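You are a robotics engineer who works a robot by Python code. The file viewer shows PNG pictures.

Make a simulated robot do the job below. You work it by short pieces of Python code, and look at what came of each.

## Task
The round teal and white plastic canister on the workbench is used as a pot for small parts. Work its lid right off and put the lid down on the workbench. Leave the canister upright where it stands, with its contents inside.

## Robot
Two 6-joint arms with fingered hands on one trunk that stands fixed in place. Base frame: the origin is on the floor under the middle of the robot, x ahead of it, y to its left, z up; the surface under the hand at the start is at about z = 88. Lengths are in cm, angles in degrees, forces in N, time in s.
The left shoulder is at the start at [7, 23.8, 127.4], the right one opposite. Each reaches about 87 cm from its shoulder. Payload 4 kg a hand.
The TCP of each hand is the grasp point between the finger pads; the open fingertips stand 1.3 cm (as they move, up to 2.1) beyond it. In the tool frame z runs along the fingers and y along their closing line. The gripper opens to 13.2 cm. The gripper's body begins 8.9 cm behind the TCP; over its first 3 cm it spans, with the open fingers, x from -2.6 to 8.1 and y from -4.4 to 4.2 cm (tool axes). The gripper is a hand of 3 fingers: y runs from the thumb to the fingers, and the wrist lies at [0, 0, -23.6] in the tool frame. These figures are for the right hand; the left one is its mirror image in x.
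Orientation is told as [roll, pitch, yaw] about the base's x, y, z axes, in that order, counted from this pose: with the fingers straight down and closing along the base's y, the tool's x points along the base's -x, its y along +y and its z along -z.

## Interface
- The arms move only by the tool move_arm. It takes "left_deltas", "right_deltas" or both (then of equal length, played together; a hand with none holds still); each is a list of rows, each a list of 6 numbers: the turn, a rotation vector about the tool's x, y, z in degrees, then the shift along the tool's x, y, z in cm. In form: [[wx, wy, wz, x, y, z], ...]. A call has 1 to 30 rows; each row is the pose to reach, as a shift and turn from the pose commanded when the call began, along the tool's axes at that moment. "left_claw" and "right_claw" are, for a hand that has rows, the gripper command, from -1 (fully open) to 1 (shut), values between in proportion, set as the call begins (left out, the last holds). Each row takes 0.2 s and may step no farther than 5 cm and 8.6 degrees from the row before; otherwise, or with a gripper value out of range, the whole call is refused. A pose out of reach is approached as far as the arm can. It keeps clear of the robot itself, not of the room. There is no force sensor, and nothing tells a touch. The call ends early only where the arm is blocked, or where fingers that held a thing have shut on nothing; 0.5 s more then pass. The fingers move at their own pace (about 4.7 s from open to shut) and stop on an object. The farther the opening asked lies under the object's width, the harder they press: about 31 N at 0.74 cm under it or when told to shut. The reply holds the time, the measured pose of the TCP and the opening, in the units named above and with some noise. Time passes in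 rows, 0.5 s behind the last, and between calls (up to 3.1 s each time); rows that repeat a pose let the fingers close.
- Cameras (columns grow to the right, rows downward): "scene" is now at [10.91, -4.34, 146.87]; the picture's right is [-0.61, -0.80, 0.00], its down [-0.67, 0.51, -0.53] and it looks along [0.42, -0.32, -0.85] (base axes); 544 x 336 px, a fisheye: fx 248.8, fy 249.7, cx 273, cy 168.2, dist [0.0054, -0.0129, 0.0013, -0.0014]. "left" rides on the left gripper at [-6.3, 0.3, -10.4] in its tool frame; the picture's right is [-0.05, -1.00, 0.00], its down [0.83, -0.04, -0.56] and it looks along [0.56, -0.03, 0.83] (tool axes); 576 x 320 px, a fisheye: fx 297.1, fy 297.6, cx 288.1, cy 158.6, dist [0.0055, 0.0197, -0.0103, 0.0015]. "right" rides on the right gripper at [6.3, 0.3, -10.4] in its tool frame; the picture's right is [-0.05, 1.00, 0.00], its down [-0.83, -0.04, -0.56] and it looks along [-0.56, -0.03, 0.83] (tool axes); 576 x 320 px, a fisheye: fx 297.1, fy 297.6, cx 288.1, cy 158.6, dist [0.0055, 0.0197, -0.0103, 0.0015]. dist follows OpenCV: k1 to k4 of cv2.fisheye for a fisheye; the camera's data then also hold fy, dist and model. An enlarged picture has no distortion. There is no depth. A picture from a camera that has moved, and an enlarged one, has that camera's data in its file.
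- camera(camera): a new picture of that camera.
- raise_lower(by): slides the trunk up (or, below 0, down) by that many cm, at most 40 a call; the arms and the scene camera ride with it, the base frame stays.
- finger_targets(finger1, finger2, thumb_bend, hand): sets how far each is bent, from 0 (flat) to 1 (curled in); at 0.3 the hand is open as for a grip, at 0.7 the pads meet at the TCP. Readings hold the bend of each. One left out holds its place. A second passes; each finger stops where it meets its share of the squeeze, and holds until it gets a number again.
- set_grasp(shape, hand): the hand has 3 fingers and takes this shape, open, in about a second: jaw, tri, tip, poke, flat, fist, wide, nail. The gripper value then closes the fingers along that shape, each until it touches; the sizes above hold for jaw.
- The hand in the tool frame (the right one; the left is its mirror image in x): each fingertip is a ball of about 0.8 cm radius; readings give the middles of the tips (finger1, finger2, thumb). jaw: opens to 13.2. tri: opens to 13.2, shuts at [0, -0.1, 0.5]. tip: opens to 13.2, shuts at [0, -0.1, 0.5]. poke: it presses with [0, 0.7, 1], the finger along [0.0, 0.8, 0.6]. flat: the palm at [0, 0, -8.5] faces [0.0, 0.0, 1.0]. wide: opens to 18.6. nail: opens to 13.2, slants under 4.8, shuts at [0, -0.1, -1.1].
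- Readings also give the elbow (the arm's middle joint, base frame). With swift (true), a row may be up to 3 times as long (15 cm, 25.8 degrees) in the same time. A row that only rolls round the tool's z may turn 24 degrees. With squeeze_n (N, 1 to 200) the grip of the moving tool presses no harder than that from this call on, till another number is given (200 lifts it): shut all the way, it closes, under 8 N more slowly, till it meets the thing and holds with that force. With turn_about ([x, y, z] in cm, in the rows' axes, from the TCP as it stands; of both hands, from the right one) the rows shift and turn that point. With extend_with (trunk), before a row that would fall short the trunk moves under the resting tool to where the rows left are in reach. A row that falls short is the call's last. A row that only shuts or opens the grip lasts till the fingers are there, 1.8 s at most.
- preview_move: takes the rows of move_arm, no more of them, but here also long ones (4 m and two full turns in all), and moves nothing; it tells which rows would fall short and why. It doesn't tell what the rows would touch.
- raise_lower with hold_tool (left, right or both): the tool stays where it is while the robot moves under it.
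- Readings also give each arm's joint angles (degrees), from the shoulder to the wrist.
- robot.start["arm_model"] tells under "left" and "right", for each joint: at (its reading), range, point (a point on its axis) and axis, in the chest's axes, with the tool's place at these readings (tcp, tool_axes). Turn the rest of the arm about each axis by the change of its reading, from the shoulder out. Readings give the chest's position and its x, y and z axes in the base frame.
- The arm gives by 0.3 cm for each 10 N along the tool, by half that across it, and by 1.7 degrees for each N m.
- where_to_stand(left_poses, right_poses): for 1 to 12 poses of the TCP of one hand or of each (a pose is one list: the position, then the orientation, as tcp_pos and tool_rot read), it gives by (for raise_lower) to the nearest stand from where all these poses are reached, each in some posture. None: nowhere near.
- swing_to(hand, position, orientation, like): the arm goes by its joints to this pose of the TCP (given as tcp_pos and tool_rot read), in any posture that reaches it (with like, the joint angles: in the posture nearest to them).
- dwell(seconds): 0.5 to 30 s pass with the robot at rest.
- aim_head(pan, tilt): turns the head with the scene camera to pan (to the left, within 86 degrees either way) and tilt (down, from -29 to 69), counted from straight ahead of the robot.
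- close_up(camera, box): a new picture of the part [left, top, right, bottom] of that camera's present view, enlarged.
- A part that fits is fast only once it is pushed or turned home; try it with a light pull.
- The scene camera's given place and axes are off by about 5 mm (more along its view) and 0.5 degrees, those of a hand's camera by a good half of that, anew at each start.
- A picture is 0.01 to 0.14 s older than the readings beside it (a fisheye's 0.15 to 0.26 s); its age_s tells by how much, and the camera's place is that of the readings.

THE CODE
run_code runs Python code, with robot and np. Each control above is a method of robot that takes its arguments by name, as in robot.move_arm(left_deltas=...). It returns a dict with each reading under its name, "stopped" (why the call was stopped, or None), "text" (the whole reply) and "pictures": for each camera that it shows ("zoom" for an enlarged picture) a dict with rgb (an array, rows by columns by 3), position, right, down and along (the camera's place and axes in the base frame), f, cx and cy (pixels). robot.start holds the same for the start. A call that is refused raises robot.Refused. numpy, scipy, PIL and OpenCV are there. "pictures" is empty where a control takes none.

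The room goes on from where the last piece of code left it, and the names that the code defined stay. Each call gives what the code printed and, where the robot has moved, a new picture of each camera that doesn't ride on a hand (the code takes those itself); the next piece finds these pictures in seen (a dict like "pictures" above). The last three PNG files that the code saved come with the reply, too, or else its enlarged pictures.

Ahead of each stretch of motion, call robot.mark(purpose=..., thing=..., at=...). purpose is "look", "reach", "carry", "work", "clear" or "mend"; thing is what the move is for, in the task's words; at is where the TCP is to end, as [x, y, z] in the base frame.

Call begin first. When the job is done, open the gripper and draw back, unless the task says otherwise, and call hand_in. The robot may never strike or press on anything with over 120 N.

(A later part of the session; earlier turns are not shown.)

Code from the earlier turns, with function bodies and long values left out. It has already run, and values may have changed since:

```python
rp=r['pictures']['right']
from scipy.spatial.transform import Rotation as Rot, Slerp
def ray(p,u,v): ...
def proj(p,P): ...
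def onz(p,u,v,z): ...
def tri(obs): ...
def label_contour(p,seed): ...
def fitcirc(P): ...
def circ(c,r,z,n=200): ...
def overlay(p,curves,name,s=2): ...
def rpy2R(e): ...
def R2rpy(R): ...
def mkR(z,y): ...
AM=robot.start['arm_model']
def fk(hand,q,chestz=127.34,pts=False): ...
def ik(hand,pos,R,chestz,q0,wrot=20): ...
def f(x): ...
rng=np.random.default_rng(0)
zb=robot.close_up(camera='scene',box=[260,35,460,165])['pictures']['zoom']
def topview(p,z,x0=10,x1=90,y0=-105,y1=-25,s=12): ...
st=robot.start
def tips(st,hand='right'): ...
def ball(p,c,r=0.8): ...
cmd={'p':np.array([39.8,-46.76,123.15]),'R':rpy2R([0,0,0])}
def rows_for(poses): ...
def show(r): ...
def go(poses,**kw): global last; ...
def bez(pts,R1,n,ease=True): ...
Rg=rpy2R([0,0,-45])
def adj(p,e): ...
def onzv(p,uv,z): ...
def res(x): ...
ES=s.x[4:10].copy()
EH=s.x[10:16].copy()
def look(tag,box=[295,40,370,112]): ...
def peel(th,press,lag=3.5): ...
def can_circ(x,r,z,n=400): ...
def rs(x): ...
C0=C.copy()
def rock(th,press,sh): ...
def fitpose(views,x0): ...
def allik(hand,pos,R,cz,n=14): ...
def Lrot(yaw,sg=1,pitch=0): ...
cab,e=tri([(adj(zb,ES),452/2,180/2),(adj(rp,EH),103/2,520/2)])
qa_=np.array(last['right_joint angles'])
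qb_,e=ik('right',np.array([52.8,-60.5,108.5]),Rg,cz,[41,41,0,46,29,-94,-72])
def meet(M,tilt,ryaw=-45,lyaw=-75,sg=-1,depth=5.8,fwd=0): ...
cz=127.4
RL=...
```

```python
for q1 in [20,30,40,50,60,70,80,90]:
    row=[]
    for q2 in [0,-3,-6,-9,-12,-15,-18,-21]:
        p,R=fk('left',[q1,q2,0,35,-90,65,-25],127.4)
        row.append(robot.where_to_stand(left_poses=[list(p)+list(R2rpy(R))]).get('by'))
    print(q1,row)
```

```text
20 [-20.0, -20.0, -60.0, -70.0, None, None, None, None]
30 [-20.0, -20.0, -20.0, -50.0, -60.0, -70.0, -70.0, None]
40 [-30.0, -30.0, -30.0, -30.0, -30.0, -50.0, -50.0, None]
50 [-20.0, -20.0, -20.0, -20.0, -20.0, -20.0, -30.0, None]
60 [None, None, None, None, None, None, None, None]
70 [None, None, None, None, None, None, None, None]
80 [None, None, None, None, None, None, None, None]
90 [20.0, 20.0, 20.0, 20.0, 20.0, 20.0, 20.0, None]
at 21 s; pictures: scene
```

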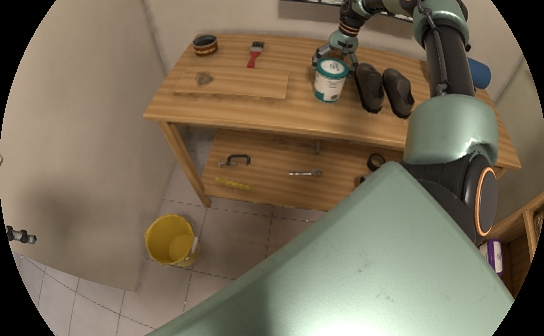

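```python
cmdL={'p':np.array([41.1,36.2,116.15]),'R':rpy2R([0,0,0])}
def rowsL(poses):
    return [[float(x) for x in np.r_[Rot.from_matrix(cmdL['R'].T@R).as_rotvec(degrees=True),cmdL['R'].T@(np.array(p)-cmdL['p'])]] for p,R in poses]
for q1 in [10,20,30,40,50,60,70]:
    row=[]
    for q2 in [0,-3,-6,-9,-12,-15,-18,-21]:
        p,R=fk('left',[q1,q2,0,55,-90,65,-25],127.4)
        row.append(robot.where_to_stand(left_poses=[list(p)+list(R2rpy(R))]).get('by'))
    print(q1,row)
for q in ([30,0,0,35,-90,65,-25],[30,-12,0,35,-90,65,-25],[30,-18,0,35,-90,65,-25],[50,-18,0,30,-90,65,-25],[20,-18,0,55,-90,65,-25]):
    p,R=fk('left',q,127.4);print(q,p.round(1),robot.preview_move(left_deltas=rowsL([(p,R)]))['text'].split('\n')[0])
```

```text
10 [-10.0, -10.0, -10.0, -70.0, None, None, None, None]
20 [-20.0, -20.0, -20.0, -50.0, -60.0, -60.0, -70.0, -70.0]
30 [-20.0, -20.0, -20.0, -20.0, -30.0, -40.0, -50.0, -60.0]
40 [-20.0, -20.0, -20.0, -20.0, -20.0, -20.0, -30.0, -40.0]
50 [-10.0, -10.0, -10.0, -10.0, -10.0, -10.0, -10.0, -20.0]
60 [0.0, 0.0, 0.0, 0.0, 0.0, 0.0, 0.0, -10.0]
70 [0.0, 0.0, 0.0, 0.0, 0.0, 10.0, 10.0, 0.0]
[30, 0, 0, 35, -90, 65, -25] [62.   2.4 81. ] left hand would fall short: row 1 (row 1: joint 2 at its end (1 is at the shoulder); short by 48.5 cm and 117.0 degrees; another posture of the arm reaches the last pose; with extend_with the robot looks for a place from which the rows are in reach)
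[30, -12, 0, 35, -90, 65, -25] [ 59.1 -11.2  86.1] left hand would fall short: row 1 (row 1: joint 2 at its end (1 is at the shoulder); short by 56.1 cm and 124.0 degrees; another posture of the arm reaches the last pose; with extend_with the robot looks for a place from which the rows are in reach)
[30, -18, 0, 35, -90, 65, -25] [ 57.1 -17.5  89.6] left hand would fall short: row 1 (row 1: joint 2 at its end (1 is at the shoulder); short by 59.3 cm and 126.0 degrees; the last pose is in reach with the trunk moved by -70.0 cm; with extend_with the robot looks for a place from which the rows are in reach)
[50, -18, 0, 30, -90, 65, -25] [ 66.2 -18.  105.5] left hand would fall short: row 1 (row 1: joint 2 at its end (1 is at the shoulder); short by 58.5 cm and 119.0 degrees; another posture of the arm reaches the last pose; with extend_with the robot looks for a place from which the rows are in reach)
[20, -18, 0, 55, -90, 65, -25] [ 56.9 -14.6  93.7] left hand would fall short: row 1 (row 1: joint 2 at its end (1 is at the shoulder); short by 54.8 cm and 125.0 degrees; the last pose is in reach with the trunk moved by -65.0 cm; with extend_with the robot looks for a place from which the rows are in reach)
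at 21 s; pictures: scene
```

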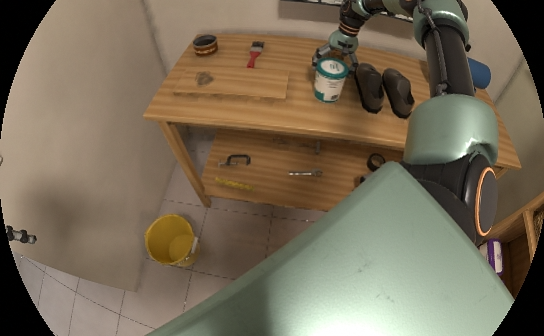

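```python
def Lok(p,R):
    t=robot.preview_move(left_deltas=rowsL([(p,R)]))['text'];return ('another posture' in t) or ('every row' in t)
for q1 in [20,30,40,50]:
    print(q1,[(q2,int(Lok(*fk('left',[q1,q2,0,35,-110,65,-15],127.4)))) for q2 in [-8,-10,-12,-14,-16,-18,-20,-22]])
for M,tilt,fwd in [((60,-12,94),24,0),((63,-12,96),24,0),((65,-13,98),22,0),((66,-14,98),20,0),((68,-14,100),20,3),((68,-14,103),20,6),((66,-15,102),20,6)]:
    for lyaw in (-65,-75):
        RR,pl,RL=meet(M,tilt,lyaw=lyaw,fwd=fwd)
        qr,er=ik('right',np.array(M,float),RR,127.4,[25,0,0,80,-160,110,130]);ql,el=ik('left',pl,RL,127.4,[20,-15,0,45,-95,65,-25])
        qu,eu=ik('right',np.array(M,float)-RR[:,2]*5,RR,127.4,qr)
        print(M,tilt,fwd,lyaw,qr.round(0),round(er,2),qu[5].round(0),round(eu,2),'|',pl.round(1),ql.round(0),round(el,2),Lok(pl,RL))
print(RR.round(2))
```

```text
20 [(-8, 1), (-10, 0), (-12, 0), (-14, 0), (-16, 0), (-18, 0), (-20, 0), (-22, 0)]
30 [(-8, 1), (-10, 1), (-12, 1), (-14, 0), (-16, 0), (-18, 0), (-20, 0), (-22, 0)]
40 [(-8, 1), (-10, 1), (-12, 1), (-14, 1), (-16, 0), (-18, 0), (-20, 0), (-22, 0)]
50 [(-8, 1), (-10, 1), (-12, 1), (-14, 1), (-16, 1), (-18, 1), (-20, 0), (-22, 0)]
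(60, -12, 94) 24 0 -65 [  41.   -3.    0.   74. -156.  112.  146.] 0.0 115.0 1.24 | [ 60.5 -10.6  88.3] [  18.  -19.    0.   71. -134.   60.    3.] 0.0 False
(60, -12, 94) 24 0 -75 [  41.   -3.    0.   74. -156.  112.  146.] 0.0 115.0 1.24 | [ 60.3 -10.7  88.2] [  26.  -16.    0.   62. -129.   68.    2.] 0.0 False
(63, -12, 96) 24 0 -65 [  48.   -3.    0.   65. -156.  110.  146.] 0.0 115.0 0.35 | [ 63.5 -10.6  90.3] [  24.  -18.    0.   66. -133.   59.    5.] 0.0 False
(63, -12, 96) 24 0 -75 [  48.   -3.    0.   65. -156.  110.  146.] 0.0 115.0 0.35 | [ 63.3 -10.7  90.2] [  32.  -15.    0.   56. -128.   67.    3.] 0.0 False
(65, -13, 98) 22 0 -65 [  54.   -2.    0.   58. -158.  110.  145.] 0.0 115.0 0.07 | [ 65.5 -11.8  92.2] [  29.  -18.    0.   61. -131.   57.    5.] 0.0 False
(65, -13, 98) 22 0 -75 [  54.   -2.    0.   58. -158.  110.  145.] 0.0 115.0 0.07 | [ 65.3 -11.9  92.2] [  38.  -15.    0.   49. -124.   65.    2.] 0.0 True
(66, -14, 98) 20 0 -65 [  56.   -2.    0.   53. -160.  108.  143.] 0.0 114.0 0.0 | [ 66.5 -13.   92.2] [  32.  -18.    0.   54. -127.   54.    2.] 0.0 False
(66, -14, 98) 20 0 -75 [  56.   -2.    0.   53. -160.  108.  143.] 0.0 114.0 0.0 | [ 66.3 -13.1  92.2] [  42.  -15.    0.   40. -120.   62.   -3.] 0.0 True
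(68, -14, 100) 20 3 -65 [  60.   -2.    0.   50. -160.  106.  142.] 0.0 112.0 0.0 | [ 68.8 -13.   94.2] [  37.  -18.    0.   50. -124.   53.   -1.] 0.0 False
(68, -14, 100) 20 3 -75 [  60.   -2.    0.   50. -160.  106.  142.] 0.0 112.0 0.0 | [ 68.6 -13.1  94.2] [  49.  -15.    0.   32. -116.   59.   -7.] 0.0 True
(68, -14, 103) 20 6 -65 [  59.   -2.    0.   57. -160.  109.  143.] 0.0 114.0 0.0 | [ 69.1 -13.   97.3] [  36.  -19.    0.   55. -126.   54.    1.] 0.0 False
(68, -14, 103) 20 6 -75 [  59.   -2.    0.   57. -160.  109.  143.] 0.0 114.0 0.0 | [ 68.9 -13.1  97.2] [  46.  -16.    0.   41. -120.   61.   -4.] 0.0 True
(66, -15, 102) 20 6 -65 [  54.   -1.    0.   65. -159.  112.  144.] 0.0 115.0 1.1 | [ 67.1 -14.   96.3] [  32.  -21.    0.   60. -129.   55.    1.] 0.0 False
(66, -15, 102) 20 6 -75 [  54.   -1.    0.   65. -159.  112.  144.] 0.0 115.0 1.1 | [ 66.9 -14.1  96.2] [  41.  -17.    0.   48. -123.   62.   -2.] 0.0 False
[[-0.73  0.68  0.1 ]
 [ 0.66  0.66  0.34]
 [ 0.17  0.31 -0.93]]
at 21 s; pictures: scene
```

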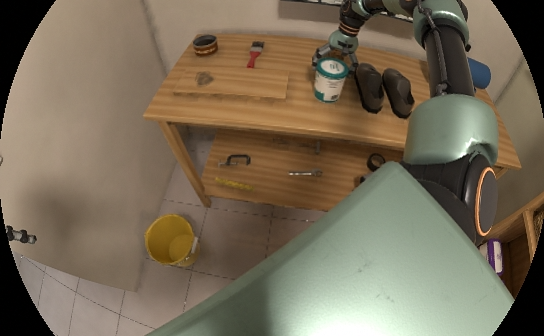

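```python
UP=10;cz=127.4+UP
M=np.array([68,-12.5,101+UP]);RR,pl,RL=meet(M,22,lyaw=-77,fwd=4,depth=6.3)
qM,e=ik('right',M,RR,cz,[55,0,0,50,-160,108,142]);qL,el=ik('left',pl,RL,cz,[45,-15,0,40,-120,60,-4])
print(qM.round(0),e,pl.round(1),qL.round(0),el,Lok(pl-[0,0,UP],RL),[Lok(pl-[0,0,UP]+d,RL) for d in ([0,-1,0],[0,-2,0],[0,0,-1],[1,0,0])])
for d in (3,5,7): print('pull',d,ik('right',M-RR[:,2]*d,RR,cz,qM)[0].round(0))
Mpre=M+RL[:,2]*10
qpre,e=ik('right',Mpre,RR,cz,qM);print('pre',Mpre.round(1),qpre.round(0),e)
qs,e=ik('right',np.array([52.8,-60.5,100.4+UP]),Rg,cz,last['right_joint angles'])
def sweep(qa,qb,hand='right'):
    for t in np.linspace(0,1,11):
        p,R,P=fk(hand,qa+(qb-qa)*t,cz,True);print('  ',p.round(0),'tilt',np.degrees(np.arccos(-R[2,2])).round(0),'bottom',(p+R[:,2]*12.2).round(0),'elbow',P[3].round(0))
print('direct');sweep(qs,qpre)
for mid,t,f in [([52,-42,108],5,0),([50,-45,108],0,0)]:
    Rm=Rot.from_euler('xy',[t,-f],degrees=True).as_matrix()@Rg
    qm,e=ik('right',np.array(mid,float),Rm,cz,[30,30,0,80,-150,110,130]);print(mid,qm.round(0),e);sweep(qs,qm)
print('left');sweep(np.array(st['left_joint angles']),qL,'left')
```

```text
[  60.   -3.    0.   52. -159.  106.  143.] 2.2349546222795788e-12 [ 68.7 -11.2 104.8] [  49.  -13.    0.   35. -119.   63.   -5.] 2.4606728679447785e-11 True [True, True, True, True]
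pull 3 [  61.   -1.    0.   54. -157.  110.  144.]
pull 5 [  63.   -1.    0.   55. -157.  112.  145.]
pull 7 [  64.    0.    0.   55. -156.  114.  145.]
pre [ 70.5 -21.5 107.5] [  67.    6.    0.   31. -155.   96.  132.] 4.78478528396167e-14
direct
   [ 53. -60. 110.] tilt nan bottom [ 53. -61.  98.] elbow [ 28. -46. 147.]
   [ 48. -70. 115.] tilt 6.0 bottom [ 49. -70. 103.] elbow [ 21. -51. 147.]
   [ 42. -76. 115.] tilt 9.0 bottom [ 44. -76. 103.] elbow [ 15. -54. 145.]
   [ 37. -79. 111.] tilt 11.0 bottom [ 39. -79. 100.] elbow [ 11. -56. 140.]
   [ 35. -78. 105.] tilt 13.0 bottom [ 37. -77.  93.] elbow [  9. -56. 133.]
   [ 36. -73.  98.] tilt 16.0 bottom [ 39. -71.  86.] elbow [ 11. -54. 127.]
   [ 42. -66.  92.] tilt 21.0 bottom [ 44. -62.  81.] elbow [ 15. -51. 122.]
   [ 49. -56.  90.] tilt 25.0 bottom [ 52. -51.  79.] elbow [ 21. -46. 119.]
   [ 58. -45.  92.] tilt 28.0 bottom [ 59. -39.  81.] elbow [ 27. -41. 119.]
   [ 65. -33.  98.] tilt 27.0 bottom [ 66. -27.  87.] elbow [ 33. -34. 122.]
   [ 70. -22. 108.] tilt 22.0 bottom [ 71. -17.  96.] elbow [ 37. -27. 128.]
[52, -42, 108] [  28.   39.    0.   92. -133.  115.  140.] 1.863470433815867
   [ 53. -60. 110.] tilt nan bottom [ 53. -61.  98.] elbow [ 28. -46. 147.]
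   [ 47. -64. 111.] tilt 4.0 bottom [ 46. -64.  99.] elbow [ 23. -50. 147.]
   [ 41. -66. 111.] tilt 7.0 bottom [ 40. -64.  99.] elbow [ 18. -53. 146.]
   [ 37. -66. 109.] tilt 11.0 bottom [ 36. -64.  97.] elbow [ 14. -55. 144.]
   [ 35. -64. 107.] tilt 14.0 bottom [ 33. -62.  95.] elbow [ 11. -56. 140.]
   [ 34. -62. 104.] tilt 16.0 bottom [ 32. -59.  93.] elbow [  9. -56. 135.]
   [ 35. -59. 102.] tilt 16.0 bottom [ 34. -56.  91.] elbow [  9. -55. 130.]
   [ 38. -55. 101.] tilt 15.0 bottom [ 37. -53.  89.] elbow [ 11. -53. 126.]
   [ 42. -51. 102.] tilt 12.0 bottom [ 41. -49.  90.] elbow [ 13. -51. 122.]
   [ 47. -47. 104.] tilt 9.0 bottom [ 47. -45.  92.] elbow [ 17. -48. 119.]
   [ 52. -42. 107.] tilt 8.0 bottom [ 53. -41.  95.] elbow [ 21. -44. 117.]
[50, -45, 108] [  25.   44.    0.   95. -133.  115.  140.] 1.5245534206782088
   [ 53. -60. 110.] tilt nan bottom [ 53. -61.  98.] elbow [ 28. -46. 147.]
   [ 47. -64. 111.] tilt 4.0 bottom [ 46. -63.  99.] elbow [ 23. -50. 148.]
   [ 41. -65. 111.] tilt 8.0 bottom [ 40. -64.  99.] elbow [ 19. -52. 146.]
   [ 37. -65. 109.] tilt 11.0 bottom [ 35. -64.  97.] elbow [ 15. -54. 144.]
   [ 35. -64. 107.] tilt 14.0 bottom [ 32. -62.  95.] elbow [ 12. -55. 141.]
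   [ 34. -62. 105.] tilt 15.0 bottom [ 31. -60.  93.] elbow [ 10. -56. 136.]
   [ 35. -60. 103.] tilt 15.0 bottom [ 32. -57.  91.] elbow [  9. -55. 132.]
   [ 37. -57. 102.] tilt 13.0 bottom [ 35. -55.  90.] elbow [ 10. -54. 127.]
   [ 41. -53. 102.] tilt 9.0 bottom [ 39. -52.  90.] elbow [ 12. -52. 123.]
   [ 45. -49. 104.] tilt 5.0 bottom [ 45. -48.  92.] elbow [ 15. -49. 120.]
   [ 50. -45. 108.] tilt 4.0 bottom [ 51. -45.  95.] elbow [ 19. -46. 118.]
left
   [ 41.  36. 126.] tilt nan bottom [ 41.  36. 114.] elbow [ 13.  44. 162.]
   [ 46.  40. 129.] tilt 16.0 bottom [ 49.  39. 117.] elbow [ 10.  50. 157.]
   [ 51.  45. 130.] tilt 30.0 bottom [ 56.  42. 120.] elbow [  9.  54. 149.]
   [ 54.  50. 129.] tilt 41.0 bottom [ 61.  46. 120.] elbow [  9.  56. 141.]
   [ 58.  53. 125.] tilt 50.0 bottom [ 66.  49. 117.] elbow [ 11.  55. 133.]
   [ 61.  53. 119.] tilt 56.0 bottom [ 70.  48. 112.] elbow [ 15.  53. 126.]
   [ 66.  48. 112.] tilt 60.0 bottom [ 75.  42. 106.] elbow [ 19.  48. 120.]
   [ 70.  38. 106.] tilt 63.0 bottom [ 78.  31. 101.] elbow [ 24.  41. 116.]
   [ 73.  24. 103.] tilt 66.0 bottom [80. 16. 98.] elbow [ 28.  34. 115.]
   [ 73.   7. 102.] tilt 68.0 bottom [78. -3. 98.] elbow [ 31.  25. 116.]
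   [ 69. -11. 105.] tilt 70.0 bottom [ 72. -22. 101.] elbow [ 32.  16. 119.]
at 21 s; pictures: scene
```

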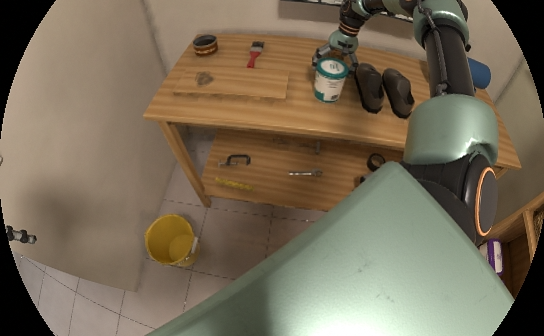

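```python
from scipy.interpolate import PchipInterpolator, CubicSpline
UP=14;cz=127.4+UP
M=np.array([67.5,-12.5,100+UP]);RR,pl,RL=meet(M,21,lyaw=-77,fwd=4,depth=6.3)
qM,e=ik('right',M,RR,cz,qM);qL,el=ik('left',pl,RL,cz,qL);print(qM.round(0),e,qL.round(0),el,[Lok(pl-[0,0,UP]+d,RL) for d in ([0,0,0],[0,-1,0],[0,-2,0])])
G=np.array([52.85,-60.5,100.35]);S=G+[0,0,UP]
qs,e=ik('right',S,Rg,cz,last['right_joint angles'])
def carry_path(n=26,push=0.0,verbose=False):
    K=np.array([[0,qs[0],qs[1],qs[3]],[0.36,-16,90,89],[0.62,17,44,83],[1,qM[0],qM[1],qM[3]]])
    cs=CubicSpline(K[:,0],K[:,1:],bc_type='natural');sl=Slerp([0,1],Rot.from_matrix([Rg,RR]))
    T=np.linspace(0,1,401);PP=[];RRs=[]
    for t in T:
        a=cs(t);p,R=fk('right',[a[0],a[1],0,a[2],0,0,0],cz);w=p-R[:,2]*23.63
        u=np.clip((t-0.62)/0.38,0,1);Rt=sl(u*u*(3-2*u)*0.5+0.5*u*u).as_matrix()
        PP.append(w+Rt[:,2]*23.63+np.array([-push,0,0])*np.exp(-((t-0.36)/0.12)**2));RRs.append(Rt)
    PP=np.array(PP);PP+=np.outer(1-T,S-PP[0])+np.outer(T,M-PP[-1])
    u=np.arange(1,n+1)/n;u=0.45*u+0.55*(3*u*u-2*u**3);I=np.round(u*400).astype(int)
    if verbose:
        for i in I:
            a=cs(T[i]);q,e=ik('right',PP[i],RRs[i],cz,[a[0],a[1],0,a[2],-30-130*T[i],60+45*T[i],130]);print(PP[i].round(1),q.round(0),round(e,2))
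    return [(PP[i],RRs[i]) for i in I]
cp=carry_path(verbose=True)
for push in (-0.3,0,0.2,0.4,0.6):
    cp=carry_path(push=push)
    print(push,robot.preview_move(right_deltas=rows_for([(G,Rg)]+[(p-[0,0,UP],R) for p,R in cp]))['text'].split('\n')[0])
print('left');qmid=np.array([14,20,0,112,-90,70,-30.]);sweep(np.array(st['left_joint angles']),qmid,'left')
```

```text
[  58.   -3.    0.   54. -160.  106.  143.] 8.932418024953215e-14 [  48.  -13.    0.   34. -117.   63.   -8.] 4.059224728310874e-10 [True, True, True]
[ 51.7 -61.1 114.2] [-55. 133.   0.  59. -29.  60. 109.] 0.0
[ 50.3 -61.6 114. ] [-53. 130.   0.  62. -33.  59. 110.] 0.0
[ 48.8 -62.  113.7] [-50. 127.   0.  65. -37.  58. 112.] 0.0
[ 47.2 -62.2 113.3] [-46. 124.   0.  69. -43.  58. 114.] 0.0
[ 45.6 -62.2 112.7] [-42. 120.   0.  73. -50.  58. 117.] 0.0
[ 44.2 -61.9 112. ] [-38. 115.   0.  77. -57.  59. 121.] 0.0
[ 42.7 -61.4 111.3] [-33. 110.   0.  81. -65.  61. 125.] 0.0
[ 41.6 -60.8 110.5] [-28. 105.   0.  84. -73.  64. 129.] 0.0
[ 40.7 -60.1 109.6] [-22.  98.   0.  87. -81.  68. 132.] 0.0
[ 40.2 -59.4 108.5] [-16.  91.   0.  89. -89.  74. 134.] 0.0
[ 40.1 -58.6 107.2] [-11.  83.   0.  90. -97.  79. 135.] 0.0
[ 40.6 -57.7 105.7] [  -5.   74.    0.   90. -106.   85.  135.] 0.0
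[ 41.9 -56.3 104. ] [   2.   65.    0.   89. -115.   91.  134.] 0.0
[ 43.9 -54.4 102.5] [   8.   56.    0.   87. -124.   97.  132.] 0.0
[ 46.3 -52.  101.4] [  14.   48.    0.   84. -133.  100.  131.] 0.0
[ 49.1 -49.2 100.9] [  20.   40.    0.   82. -141.  103.  129.] 0.0
[ 52.1 -45.6 101. ] [  25.   33.    0.   78. -148.  106.  129.] 0.0
[ 54.9 -41.7 101.6] [  31.   27.    0.   75. -152.  107.  129.] 0.0
[ 57.6 -37.5 102.6] [  35.   21.    0.   72. -155.  108.  130.] 0.0
[ 60.1 -33.  104. ] [  40.   16.    0.   69. -157.  108.  132.] 0.0
[ 62.1 -28.9 105.7] [  43.   12.    0.   66. -159.  108.  134.] 0.0
[ 63.8 -24.9 107.4] [  47.    8.    0.   63. -159.  108.  136.] 0.0
[ 65.2 -21.1 109.3] [  50.    5.    0.   60. -160.  108.  138.] 0.0
[ 66.2 -17.8 111. ] [  53.    2.    0.   58. -160.  107.  140.] 0.0
[ 67.  -14.9 112.6] [  56.   -1.    0.   56. -160.  107.  142.] 0.0
[ 67.5 -12.5 114. ] [  58.   -3.    0.   54. -160.  106.  143.] 0.0
-0.3 every row is in reach
0 right hand would fall short: row 11 (row 11: the arm can't take that pose from this posture; short by 0.7 cm and 0.0 degrees; another posture of the arm reaches the last pose; with extend_with the robot looks for a place from which the rows are in reach)
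0.2 right hand would fall short: row 11 (row 11: the arm can't take that pose from this posture; short by 1.3 cm and 0.0 degrees; another posture of the arm reaches the last pose; with extend_with the robot looks for a place from which the rows are in reach)
0.4 right hand would fall short: row 10, 11, 12 (row 10: the arm can't take that pose from this posture; short by 0.5 cm and 0.0 degrees; another posture of the arm reaches the last pose; with extend_with the robot looks for a place from which the rows are in reach)
0.6 right hand would fall short: row 10, 11, 12 (row 10: the arm can't take that pose from this posture; short by 0.7 cm and 0.0 degrees; another posture of the arm reaches the last pose; with extend_with the robot looks for a place from which the rows are in reach)
left
   [ 41.  36. 130.] tilt nan bottom [ 41.  36. 118.] elbow [ 13.  44. 166.]
   [ 42.  36. 129.] tilt 9.0 bottom [ 42.  35. 117.] elbow [ 11.  48. 162.]
   [ 43.  36. 127.] tilt 17.0 bottom [ 44.  32. 116.] elbow [ 10.  52. 156.]
   [ 44.  35. 126.] tilt 26.0 bottom [ 46.  30. 115.] elbow [ 10.  55. 150.]
   [ 45.  33. 124.] tilt 34.0 bottom [ 48.  27. 114.] elbow [ 10.  56. 143.]
   [ 46.  30. 123.] tilt 43.0 bottom [ 49.  23. 114.] elbow [ 10.  55. 137.]
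   [ 48.  27. 122.] tilt 51.0 bottom [ 51.  19. 114.] elbow [ 11.  54. 130.]
   [ 49.  24. 122.] tilt 59.0 bottom [ 53.  14. 116.] elbow [ 12.  51. 124.]
   [ 51.  19. 122.] tilt 67.0 bottom [ 55.   9. 118.] elbow [ 14.  46. 119.]
   [ 52.  15. 124.] tilt 75.0 bottom [ 56.   4. 121.] elbow [ 16.  41. 116.]
   [ 53.  10. 126.] tilt 83.0 bottom [ 57.  -2. 124.] elbow [ 17.  35. 113.]
at 21 s; pictures: scene
```

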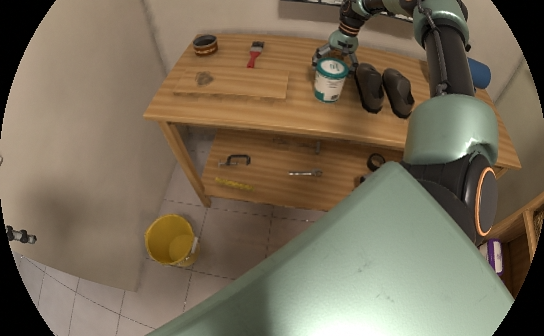

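```python
robot.mark(purpose='mend',thing='lid of the teal and white canister',at=[float(v) for v in G])
r=go([(cmd['p'],cmd['R'])],right_claw=-0.86)
zc=adj(robot.close_up(camera='scene',box=[302,52,358,108])['pictures']['zoom'],ES)
f1=fitcirc(onzv(zc,label_contour(zc,(220,170)),100.83));print(f1)
if r['right_width']>11.5 and np.linalg.norm(f1[0]-G[:2])<0.8:
    C=f1[0];G=np.array([C[0],C[1],100.3])
    r=go(bez([G],Rg,4))
    r=go([(G,Rg)],right_claw=1,squeeze_n=31);g3=r
ua,uh=look('u');print(tips(r).round(2))
```

```text
{'stopped': None, 'time': 22.6, 'right_tcp_pos': [52.8, -60.35, 99.72], 'right_tool_rot': [9.8, 0.3, -45.0], 'right_width': 12.37, 'right_bend': [0.32, 0.33, 0.33], 'right_fingertips': [[1.24, 7.07, 0.62], [-1.24, 6.85, 0.56], [-0.07, -7.01, 0.43]], 'right_joint angles': [-53.8, 129.0, 0.0, 59.4, -20.8, 57.3, 101.7], 'chest position': [0.36, -0.05, 127.42]}
(array([ 53.12892709, -60.48492553]), np.float64(3.9133755942126136), np.float64(0.016411385631235367))
{'stopped': None, 'time': 24.4, 'right_tcp_pos': [53.15, -60.4, 100.42], 'right_tool_rot': [0.0, 0.1, -44.9], 'right_width': 12.32, 'right_bend': [0.33, 0.33, 0.33], 'right_fingertips': [[1.15, 6.82, 0.62], [-1.24, 6.85, 0.56], [0.0, -7.1, 0.38]], 'right_joint angles': [-56.5, 134.9, 0.0, 57.2, -26.6, 60.6, 108.8], 'chest position': [0.39, -0.0, 127.41]}
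{'stopped': None, 'time': 26.1, 'right_tcp_pos': [53.11, -60.41, 100.4], 'right_tool_rot': [-0.3, 0.0, -45.0], 'right_width': 10.38, 'right_bend': [0.39, 0.39, 0.39], 'right_fingertips': [[1.24, 5.83, 0.62], [-1.22, 5.98, 0.53], [-0.03, -6.04, 0.49]], 'right_joint angles': [-56.6, 135.0, 0.0, 57.2, -26.8, 60.6, 109.0], 'chest position': [0.38, 0.01, 127.41]}
[[ 56.35 -55.41  99.75]
 [ 58.2  -57.05  99.84]
 [ 48.86 -64.7   99.94]]
at 26 s; pictures: scene, u_s.png, u_h.png
```

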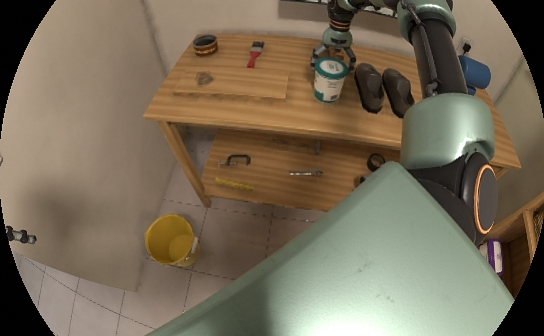

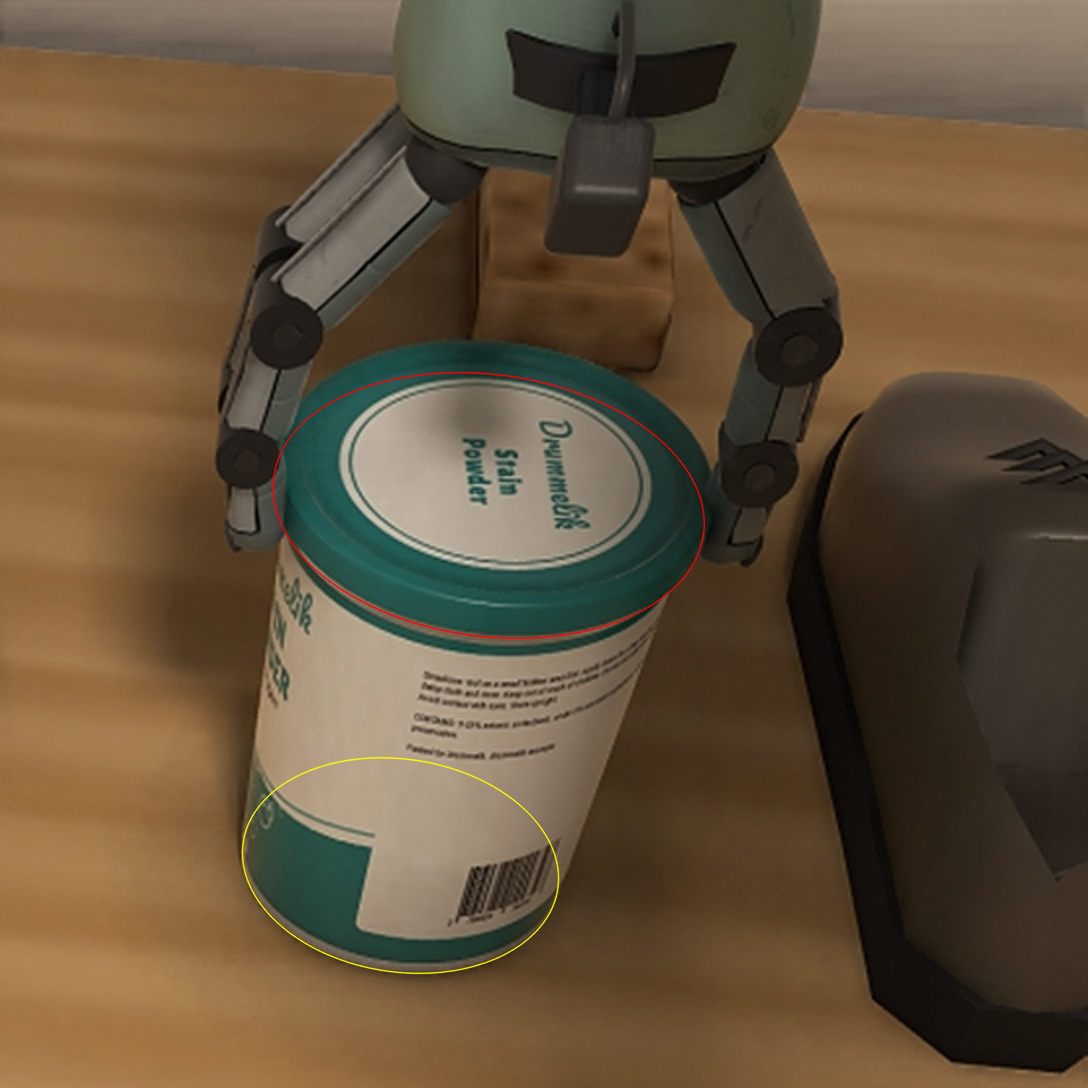

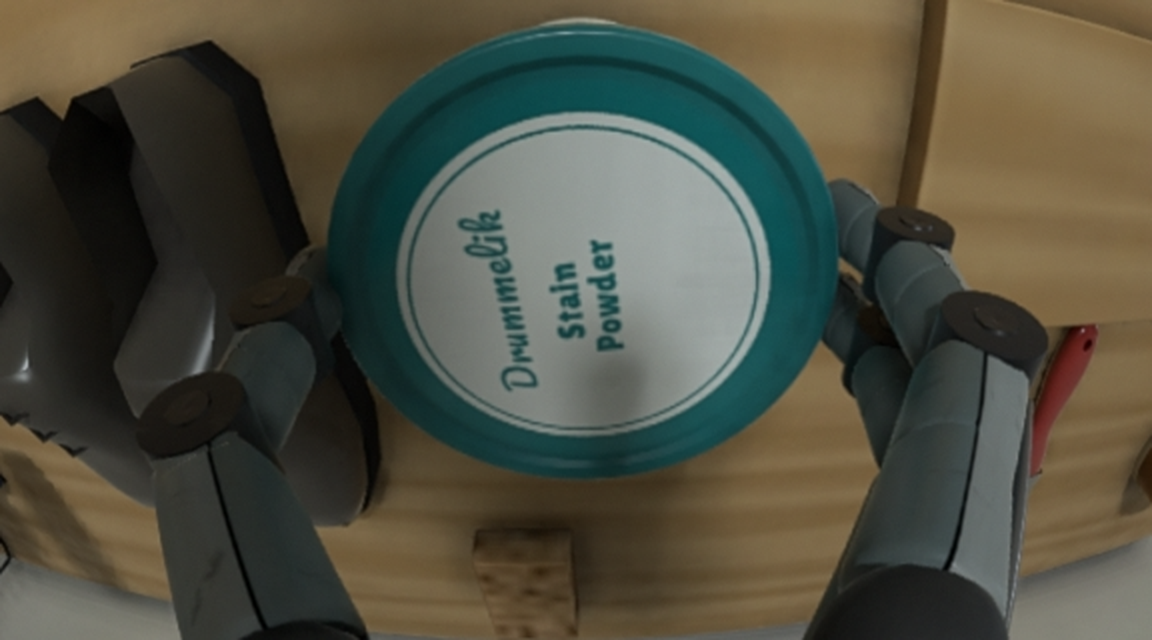

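```python
UP=15;cz=127.4+UP
M=np.array([67.5,-12.5,100+UP]);RR,pl,RL=meet(M,21,ryaw=-32,lyaw=-77,fwd=4,depth=6.3)
qM,e=ik('right',M,RR,cz,qM);qL,el=ik('left',pl,RL,cz,qL);print(qM.round(0),e,qL.round(0),el,RR[2].round(2))
S=G+[0,0,UP];qs,e=ik('right',S,Rg,cz,last['right_joint angles'])
def carry_path(n=28,push=0.0,verbose=False):
    K=np.array([[0,qs[0],qs[1],qs[3]],[0.36,-14,90,88],[0.60,23,48,81],[0.8,43,21,68],[1,qM[0],qM[1],qM[3]]])
    cs=CubicSpline(K[:,0],K[:,1:],bc_type='natural');sl=Slerp([0,1],Rot.from_matrix([Rg,RR]))
    T=np.linspace(0,1,801);PP=[];RRs=[]
    for t in T:
        a=cs(t);p,R=fk('right',[a[0],a[1],0,a[2],0,0,0],cz);w=p-R[:,2]*23.63
        u=np.clip((t-0.62)/0.38,0,1);Rt=sl(u*u*(3-2*u)*0.5+0.5*u*u).as_matrix()
        PP.append(w+Rt[:,2]*23.63+np.array([-push,0,0])*np.exp(-((t-0.36)/0.12)**2));RRs.append(Rt)
    PP=np.array(PP);PP+=np.outer(1-T,S-PP[0])+np.outer(T,M-PP[-1])
    u=np.arange(1,n+1)/n;u=0.45*u+0.55*(3*u*u-2*u**3);I=np.round(u*800).astype(int)
    if verbose:
        for i in I:
            a=cs(T[i]);q,e=ik('right',PP[i],RRs[i],cz,[a[0],a[1],0,a[2],-30-130*T[i],60+45*T[i],130]);print(PP[i].round(1),q.round(0),round(e,2))
    return [(PP[i],RRs[i]) for i in I]
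cp=carry_path(push=-0.3,verbose=True)
for push in (-1.2,-0.9,-0.6,-0.45,-0.3,-0.15,0):
    print(push,robot.preview_move(right_deltas=rows_for([(p-[0,0,UP],R) for p,R in carry_path(push=push)]))['text'].split('\n')[0][:130])
for p in ([*C0,99.6],[*C0,107],[51,-47.3,89.6],[40.3,-58,89.6]):
    q,e=ik('right',np.array(p),Rg,cz,[25,40,0,60,-145,95,120]);print(p,q.round(0),round(e,2))
Lpre=pl-RL[:,2]*11
qLp,e=ik('left',Lpre,RL,cz,qL);print('Lpre',Lpre.round(1),qLp.round(0),e,Lok(Lpre-[0,0,UP],RL))
Lmid=np.array([58,14,116.]);qmid,e=ik('left',Lmid,RL,cz,qLp);print('Lmid',qmid.round(0),e,Lok(Lmid-[0,0,UP],RL))
sweep(np.array(st['left_joint angles']),qmid,'left')
```

```text
[  58.   -3.    0.   54. -160.  106.  130.] 4.1861609226530135e-14 [  48.  -13.    0.   34. -117.   63.   -8.] 4.059224728310874e-10 [ 0.13  0.34 -0.93]
[ 52.  -61.  115.2] [-56. 134.   0.  58. -28.  60. 108.] 0.0
[ 50.8 -61.5 114.9] [-54. 131.   0.  60. -31.  59. 109.] 0.0
[ 49.3 -62.  114.6] [-51. 128.   0.  64. -35.  58. 111.] 0.0
[ 47.8 -62.2 114.2] [-48. 125.   0.  67. -40.  58. 113.] 0.0
[ 46.3 -62.3 113.7] [-44. 122.   0.  71. -46.  58. 115.] 0.0
[ 44.8 -62.2 113.1] [-40. 118.   0.  74. -53.  58. 119.] 0.0
[ 43.5 -61.9 112.5] [-36. 113.   0.  78. -60.  59. 122.] 0.0
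[ 42.3 -61.4 112. ] [-32. 109.   0.  81. -67.  62. 126.] 0.0
[ 41.5 -60.9 111.5] [-27. 104.   0.  84. -73.  65. 129.] 0.0
[ 40.9 -60.3 111. ] [-23.  99.   0.  86. -79.  68. 131.] 0.0
[ 40.7 -59.8 110.5] [-22.  98.   0.  88. -81.  68. 132.] 0.0
[ 40.9 -59.3 109.9] [  -4.   79.    0.   88. -101.   86.  133.] 0.0
[ 41.7 -58.6 109.2] [   2.   73.    0.   87. -108.   91.  132.] 0.0
[ 43.2 -57.5 108.5] [   9.   65.    0.   86. -116.   97.  131.] 0.0
[ 45.3 -55.9 107.9] [  15.   57.    0.   84. -124.  102.  130.] 0.0
[ 47.9 -53.9 107.5] [  22.   49.    0.   82. -133.  106.  128.] 0.0
[ 50.5 -51.5 107.4] [  27.   43.    0.   79. -140.  109.  127.] 0.0
[ 53.2 -48.6 107.4] [  32.   36.    0.   76. -147.  111.  126.] 0.0
[ 55.7 -45.2 107.6] [  36.   31.    0.   73. -151.  111.  125.] 0.0
[ 58.1 -41.4 108. ] [  40.   26.    0.   71. -154.  111.  125.] 0.0
[ 60.3 -37.4 108.5] [  43.   21.    0.   68. -156.  111.  125.] 0.0
[ 62.2 -33.2 109.2] [  46.   16.    0.   65. -157.  111.  125.] 0.0
[ 63.8 -29.  110.1] [  49.   12.    0.   63. -158.  110.  126.] 0.0
[ 65.1 -25.  111.1] [  51.    8.    0.   61. -159.  109.  127.] 0.0
[ 66.  -21.3 112.1] [  53.    5.    0.   59. -159.  108.  128.] 0.0
[ 66.7 -17.8 113.2] [  55.    2.    0.   57. -159.  108.  129.] 0.0
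[ 67.2 -15.  114.1] [  56.   -1.    0.   56. -160.  107.  129.] 0.0
[ 67.5 -12.5 115. ] [  58.   -3.    0.   54. -160.  106.  130.] 0.0
-1.2 right hand would fall short: row 19, 20, 21, 22, 23, 24, 25, 26, 27, 28 (row 19: joint 2 at its end (1 is at the shoulder); short 
-0.9 right hand would fall short: row 19, 20, 21, 22, 23, 24, 25, 26, 27, 28 (row 19: joint 2 at its end (1 is at the shoulder); short 
-0.6 right hand would fall short: row 19, 20, 21, 22, 23, 24, 25, 26, 27, 28 (row 19: joint 2 at its end (1 is at the shoulder); short 
-0.45 right hand would fall short: row 19, 20, 21, 22, 23, 24, 25, 26, 27, 28 (row 19: joint 2 at its end (1 is at the shoulder); short 
-0.3 every row is in reach
-0.15 every row is in reach
0 right hand would fall short: row 11 (row 11: the arm can't take that pose from this posture; short by 0.7 cm and 0.0 degrees; anot
[np.float64(52.838544906906954), np.float64(-60.285707209125846), 99.6] [  42.   39.    0.   41. -152.   90.  106.] 0.0
[np.float64(52.838544906906954), np.float64(-60.285707209125846), 107] [  42.   43.    0.   52. -149.  101.  110.] 0.0
[51, -47.3, 89.6] [  23.   28.    0.   61. -154.   87.  122.] 0.0
[40.3, -58, 89.6] [   4.   47.    0.   68. -132.   79.  119.] 0.0
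Lpre [ 65.5  -1.3 112.4] [  35.   -4.    0.   64. -116.   77.    6.] 2.3086914243593337e-14 True
Lmid [ 23.  19.   0.  87. -95.  84.  15.] 3.506116533368823e-11 True
   [ 41.  36. 131.] tilt nan bottom [ 41.  36. 119.] elbow [ 13.  44. 167.]
   [ 43.  38. 131.] tilt 8.0 bottom [ 44.  36. 119.] elbow [ 11.  48. 163.]
   [ 44.  39. 130.] tilt 17.0 bottom [ 46.  36. 119.] elbow [ 10.  52. 157.]
   [ 46.  40. 129.] tilt 24.0 bottom [ 49.  36. 118.] elbow [ 10.  55. 151.]
   [ 48.  40. 127.] tilt 32.0 bottom [ 51.  34. 117.] elbow [ 10.  56. 144.]
   [ 49.  39. 124.] tilt 39.0 bottom [ 53.  32. 115.] elbow [ 11.  55. 138.]
   [ 51.  37. 122.] tilt 46.0 bottom [ 56.  29. 113.] elbow [ 12.  54. 131.]
   [ 53.  33. 119.] tilt 52.0 bottom [ 58.  25. 112.] elbow [ 14.  50. 126.]
   [ 55.  28. 117.] tilt 59.0 bottom [ 59.  19. 111.] elbow [ 17.  46. 121.]
   [ 57.  22. 116.] tilt 65.0 bottom [ 61.  11. 111.] elbow [ 19.  40. 118.]
   [ 58.  14. 116.] tilt 71.0 bottom [ 61.   3. 112.] elbow [ 22.  34. 116.]
at 26 s; pictures: scene
```

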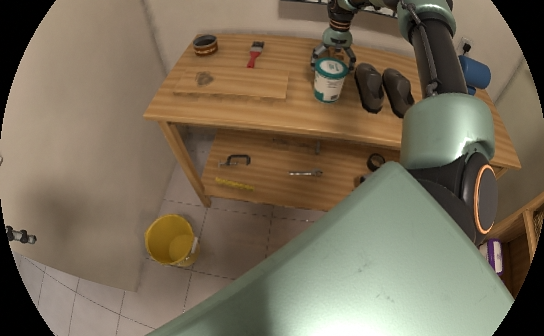

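```python
def showL(r): print({k:r[k] for k in ['stopped','time','left_tcp_pos','left_tool_rot','left_width','left_bend','left_fingertips','left_joint angles']})
robot.mark(purpose='reach',thing='body of the teal and white canister',at=[float(v) for v in Lmid-[0,0,UP]])
r=robot.swing_to(hand='left',position=[float(v) for v in Lmid-[0,0,UP]],orientation=[float(v) for v in R2rpy(RL)],like=[float(v) for v in qmid]);showL(r);show(r);print(R2rpy(RL))
if not r['stopped']:
    robot.mark(purpose='carry',thing='teal and white canister',at=[float(v) for v in S])
    r=robot.raise_lower(by=UP);showL(r);show(r);last=r
va,vh=look('v',box=[270,10,400,130])
```

```text
{'stopped': None, 'time': 32.2, 'left_tcp_pos': [57.94, 14.14, 101.06], 'left_tool_rot': [-24.4, 68.7, 79.6], 'left_width': 13.2, 'left_bend': [0.3, 0.3, 0.3], 'left_fingertips': [[-1.2, 7.45, 0.53], [1.23, 7.41, 0.56], [0.08, -7.54, 0.46]], 'left_joint angles': [22.2, 19.2, 0.0, 88.5, -94.5, 83.6, 15.4]}
{'stopped': None, 'time': 32.2, 'right_tcp_pos': [53.14, -60.43, 100.4], 'right_tool_rot': [-0.2, 0.0, -45.0], 'right_width': 10.29, 'right_bend': [0.39, 0.39, 0.39], 'right_fingertips': [[1.24, 5.83, 0.62], [-1.22, 5.98, 0.53], [-0.03, -6.04, 0.49]], 'right_joint angles': [-56.4, 134.9, 0.0, 57.3, -26.9, 60.6, 109.0], 'chest position': [0.44, -0.01, 127.41]}
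[-24.04114939  68.63936299  79.70049769]
{'stopped': None, 'time': 34.6, 'left_tcp_pos': [58.0, 13.75, 115.9], 'left_tool_rot': [-24.2, 68.6, 79.7], 'left_width': 13.2, 'left_bend': [0.3, 0.3, 0.3], 'left_fingertips': [[-1.2, 7.45, 0.53], [1.23, 7.41, 0.56], [0.08, -7.54, 0.46]], 'left_joint angles': [22.1, 19.1, 0.0, 88.5, -94.6, 83.5, 15.3]}
{'stopped': None, 'time': 34.6, 'right_tcp_pos': [53.25, -60.47, 115.23], 'right_tool_rot': [0.0, 0.1, -44.9], 'right_width': 10.27, 'right_bend': [0.39, 0.39, 0.39], 'right_fingertips': [[1.24, 5.83, 0.62], [-1.22, 5.98, 0.53], [-0.03, -6.04, 0.49]], 'right_joint angles': [-56.3, 134.7, 0.0, 57.5, -26.9, 60.5, 108.9], 'chest position': [0.54, -0.19, 142.43]}
at 35 s; pictures: scene, v_s.png, v_h.png
```

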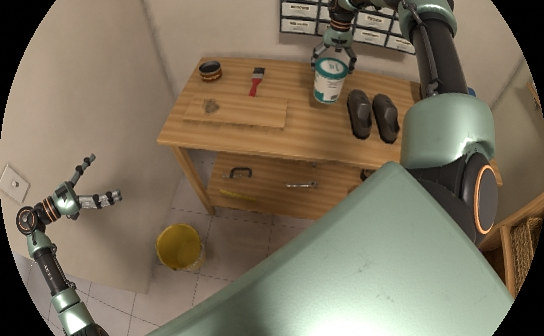

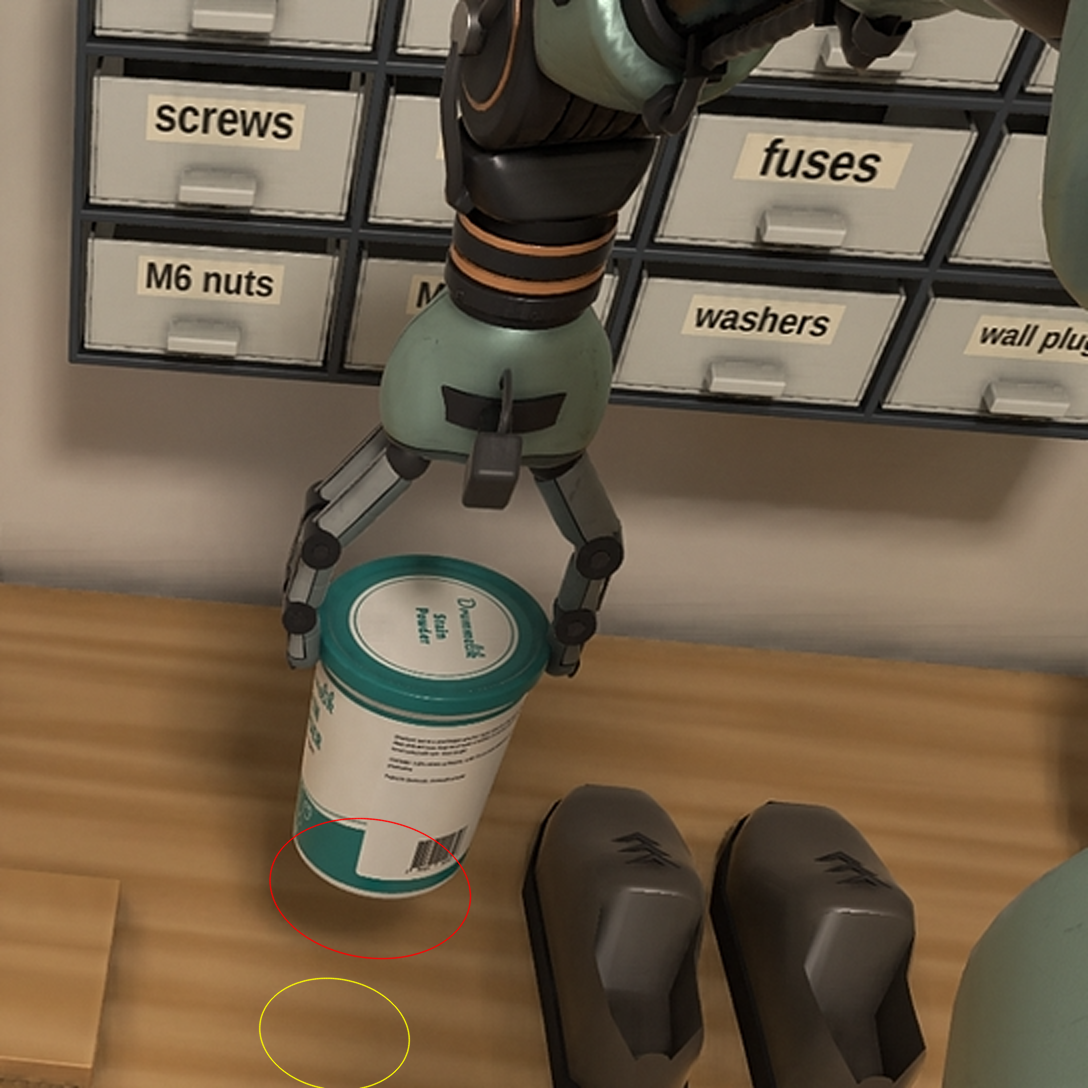

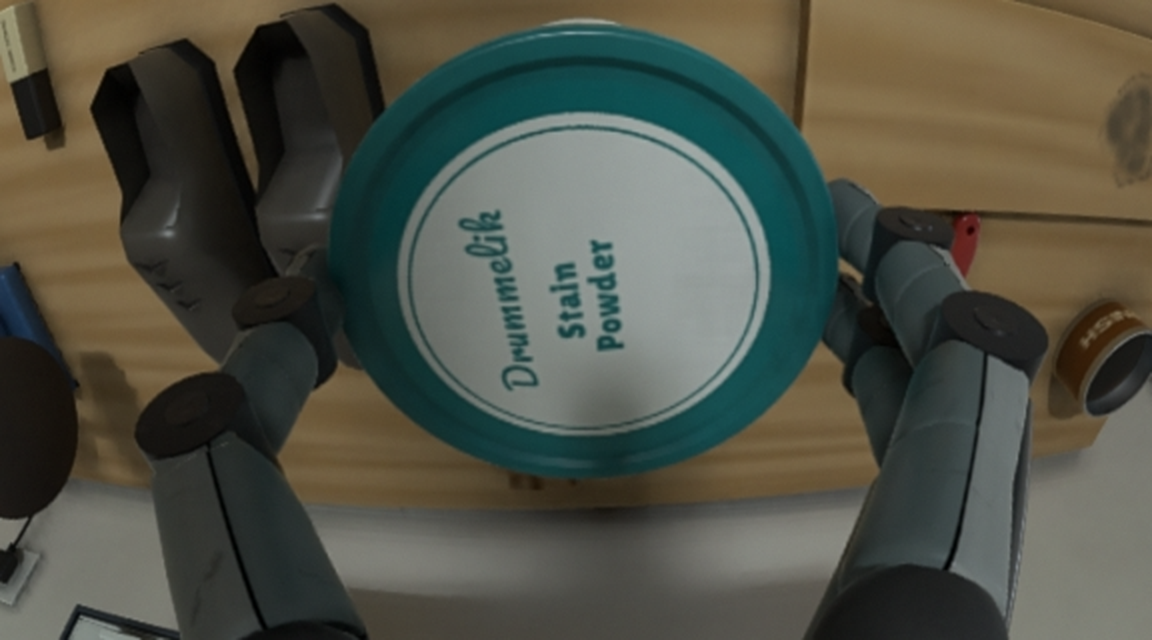

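```python
cmd['p']=S.copy();cmdL['p']=Lmid.copy();cmdL['R']=RL
def ease(n): u=np.arange(1,n+1)/n;return 0.4*u+0.6*(3*u*u-2*u**3)
lp_path=[(Lmid+(Lpre-Lmid)*t,RL) for t in ease(28)]
for push in np.arange(-0.6,0.16,0.05):
    print(round(push,2),robot.preview_move(right_deltas=rows_for(carry_path(push=push)),left_deltas=rowsL(lp_path))['text'].split('\n')[0][:130])
print(robot.preview_move(right_deltas=rows_for(carry_path(push=-0.22)),left_deltas=rowsL(lp_path))['text'])
print(M+np.array(r['right_fingertips'])@RR.T, Lpre+np.array(r['left_fingertips'])@RL.T)
```

```text
-0.6 right hand would fall short: row 19, 20, 21, 22, 23, 24, 25, 26, 27, 28 (row 19: joint 2 at its end (1 is at the shoulder); short 
-0.55 right hand would fall short: row 19, 20, 21, 22, 23, 24, 25, 26, 27, 28 (row 19: joint 2 at its end (1 is at the shoulder); short 
-0.5 right hand would fall short: row 19, 20, 21, 22, 23, 24, 25, 26, 27, 28 (row 19: joint 2 at its end (1 is at the shoulder); short 
-0.45 right hand would fall short: row 19, 20, 21, 22, 23, 24, 25, 26, 27, 28 (row 19: joint 2 at its end (1 is at the shoulder); short 
-0.4 every row is in reach
-0.35 every row is in reach
-0.3 every row is in reach
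-0.25 every row is in reach
-0.2 every row is in reach
-0.15 right hand would fall short: row 11 (row 11: the arm can't take that pose from this posture; short by 0.5 cm and 0.0 degrees; anot
-0.1 right hand would fall short: row 11 (row 11: the arm can't take that pose from this posture; short by 0.7 cm and 0.0 degrees; anot
-0.05 right hand would fall short: row 11 (row 11: the arm can't take that pose from this posture; short by 0.7 cm and 0.0 degrees; anot
0.0 right hand would fall short: row 11 (row 11: the arm can't take that pose from this posture; short by 0.7 cm and 0.0 degrees; anot
0.05 right hand would fall short: row 11 (row 11: the arm can't take that pose from this posture; short by 0.9 cm and 0.0 degrees; anot
0.1 right hand would fall short: row 11 (row 11: the arm can't take that pose from this posture; short by 0.9 cm and 0.0 degrees; anot
0.15 right hand would fall short: row 10, 11 (row 10: the arm can't take that pose from this posture; short by 0.4 cm and 0.0 degrees; 
every row is in reach
left fingertips at the last pose, as now bent (base frame): [[58.5, -2.9, 110.0], [58.4, -3.8, 112.2], [72.8, -0.1, 113.4]]
right fingertips at the last pose, as now bent (base frame): [[69.4, -7.0, 116.7], [71.5, -8.1, 116.5], [64.4, -17.0, 112.6]]
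[[ 69.43323999  -7.04862225 116.56715147]
 [ 71.61719767  -8.17913394 116.38148465]
 [ 64.49281921 -17.12123684 112.48531636]] [[ 58.48293173  -2.9443325  109.99329466]
 [ 58.37079991  -3.8340558  112.25232519]
 [ 72.86809363  -0.19131935 113.43298006]]
at 35 s; pictures: scene
```

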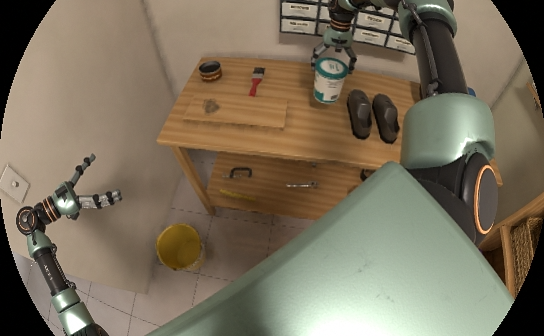

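```python
def go2(R_=None,L_=None,**kw):
    global last
    a={}
    if R_: a['right_deltas']=rows_for(R_)
    if L_: a['left_deltas']=rowsL(L_)
    r=robot.move_arm(**a,**kw)
    if R_: cmd['p']=np.array(R_[-1][0],float);cmd['R']=R_[-1][1]
    if L_: cmdL['p']=np.array(L_[-1][0],float);cmdL['R']=L_[-1][1]
    last=r;show(r);showL(r)
    if r['stopped'] or 'short' in r['text']: print(r['text'])
    return r
robot.mark(purpose='carry',thing='teal and white canister',at=[float(v) for v in M])
r=go2(carry_path(push=-0.28),lp_path);print(M,Lpre,R2rpy(RR))
def look2(tag,half=42,cur=[]):
    s_=adj(robot.camera(camera='scene')['pictures']['scene'],ES);u,v=proj(s_,M+RR[:,2]*3)[0]
    a=adj(robot.close_up(camera='scene',box=[int(u-half),int(v-half),int(u+half),int(v+half)])['pictures']['zoom'],ES)
    overlay(a,cur,tag+'_s.png')
    h=adj(robot.camera(camera='right')['pictures']['right'],EH);overlay(h,[],tag+'_h.png')
    l=robot.camera(camera='left')['pictures']['left'];overlay(l,cur,tag+'_l.png')
    return a,h,l
def cc(r_,z,p=None,R=None):
    p=M if p is None else p;R=RR if R is None else R
    return p+circ([0,0],r_,100.4-z)@R.T
wa,wh,wl=look2('w',cur=[cc(5.47,100.05),cc(4.55,88.3)])
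```

```text
{'stopped': None, 'time': 41.5, 'right_tcp_pos': [67.39, -12.53, 115.04], 'right_tool_rot': [20.0, 7.4, -29.8], 'right_width': 10.26, 'right_bend': [0.4, 0.39, 0.39], 'right_fingertips': [[1.27, 5.81, 0.65], [-1.12, 5.99, 0.65], [-0.03, -6.04, 0.49]], 'right_joint angles': [56.5, -3.2, 0.0, 57.8, -160.0, 108.2, 130.9], 'chest position': [0.63, 0.03, 142.23]}
{'stopped': None, 'time': 41.5, 'left_tcp_pos': [65.54, -1.2, 112.37], 'left_tool_rot': [-24.2, 68.7, 79.7], 'left_width': 13.2, 'left_bend': [0.3, 0.3, 0.3], 'left_fingertips': [[-1.2, 7.45, 0.53], [1.23, 7.41, 0.56], [0.08, -7.54, 0.46]], 'left_joint angles': [34.2, -4.3, 0.0, 66.4, -116.4, 77.5, 6.7]}
[ 67.5 -12.5 115. ] [ 65.47242023  -1.32768428 112.39264854] [ 20.06356077   7.48615609 -29.93223174]
at 41 s; pictures: scene, w_s.png, w_h.png, w_l.png
```

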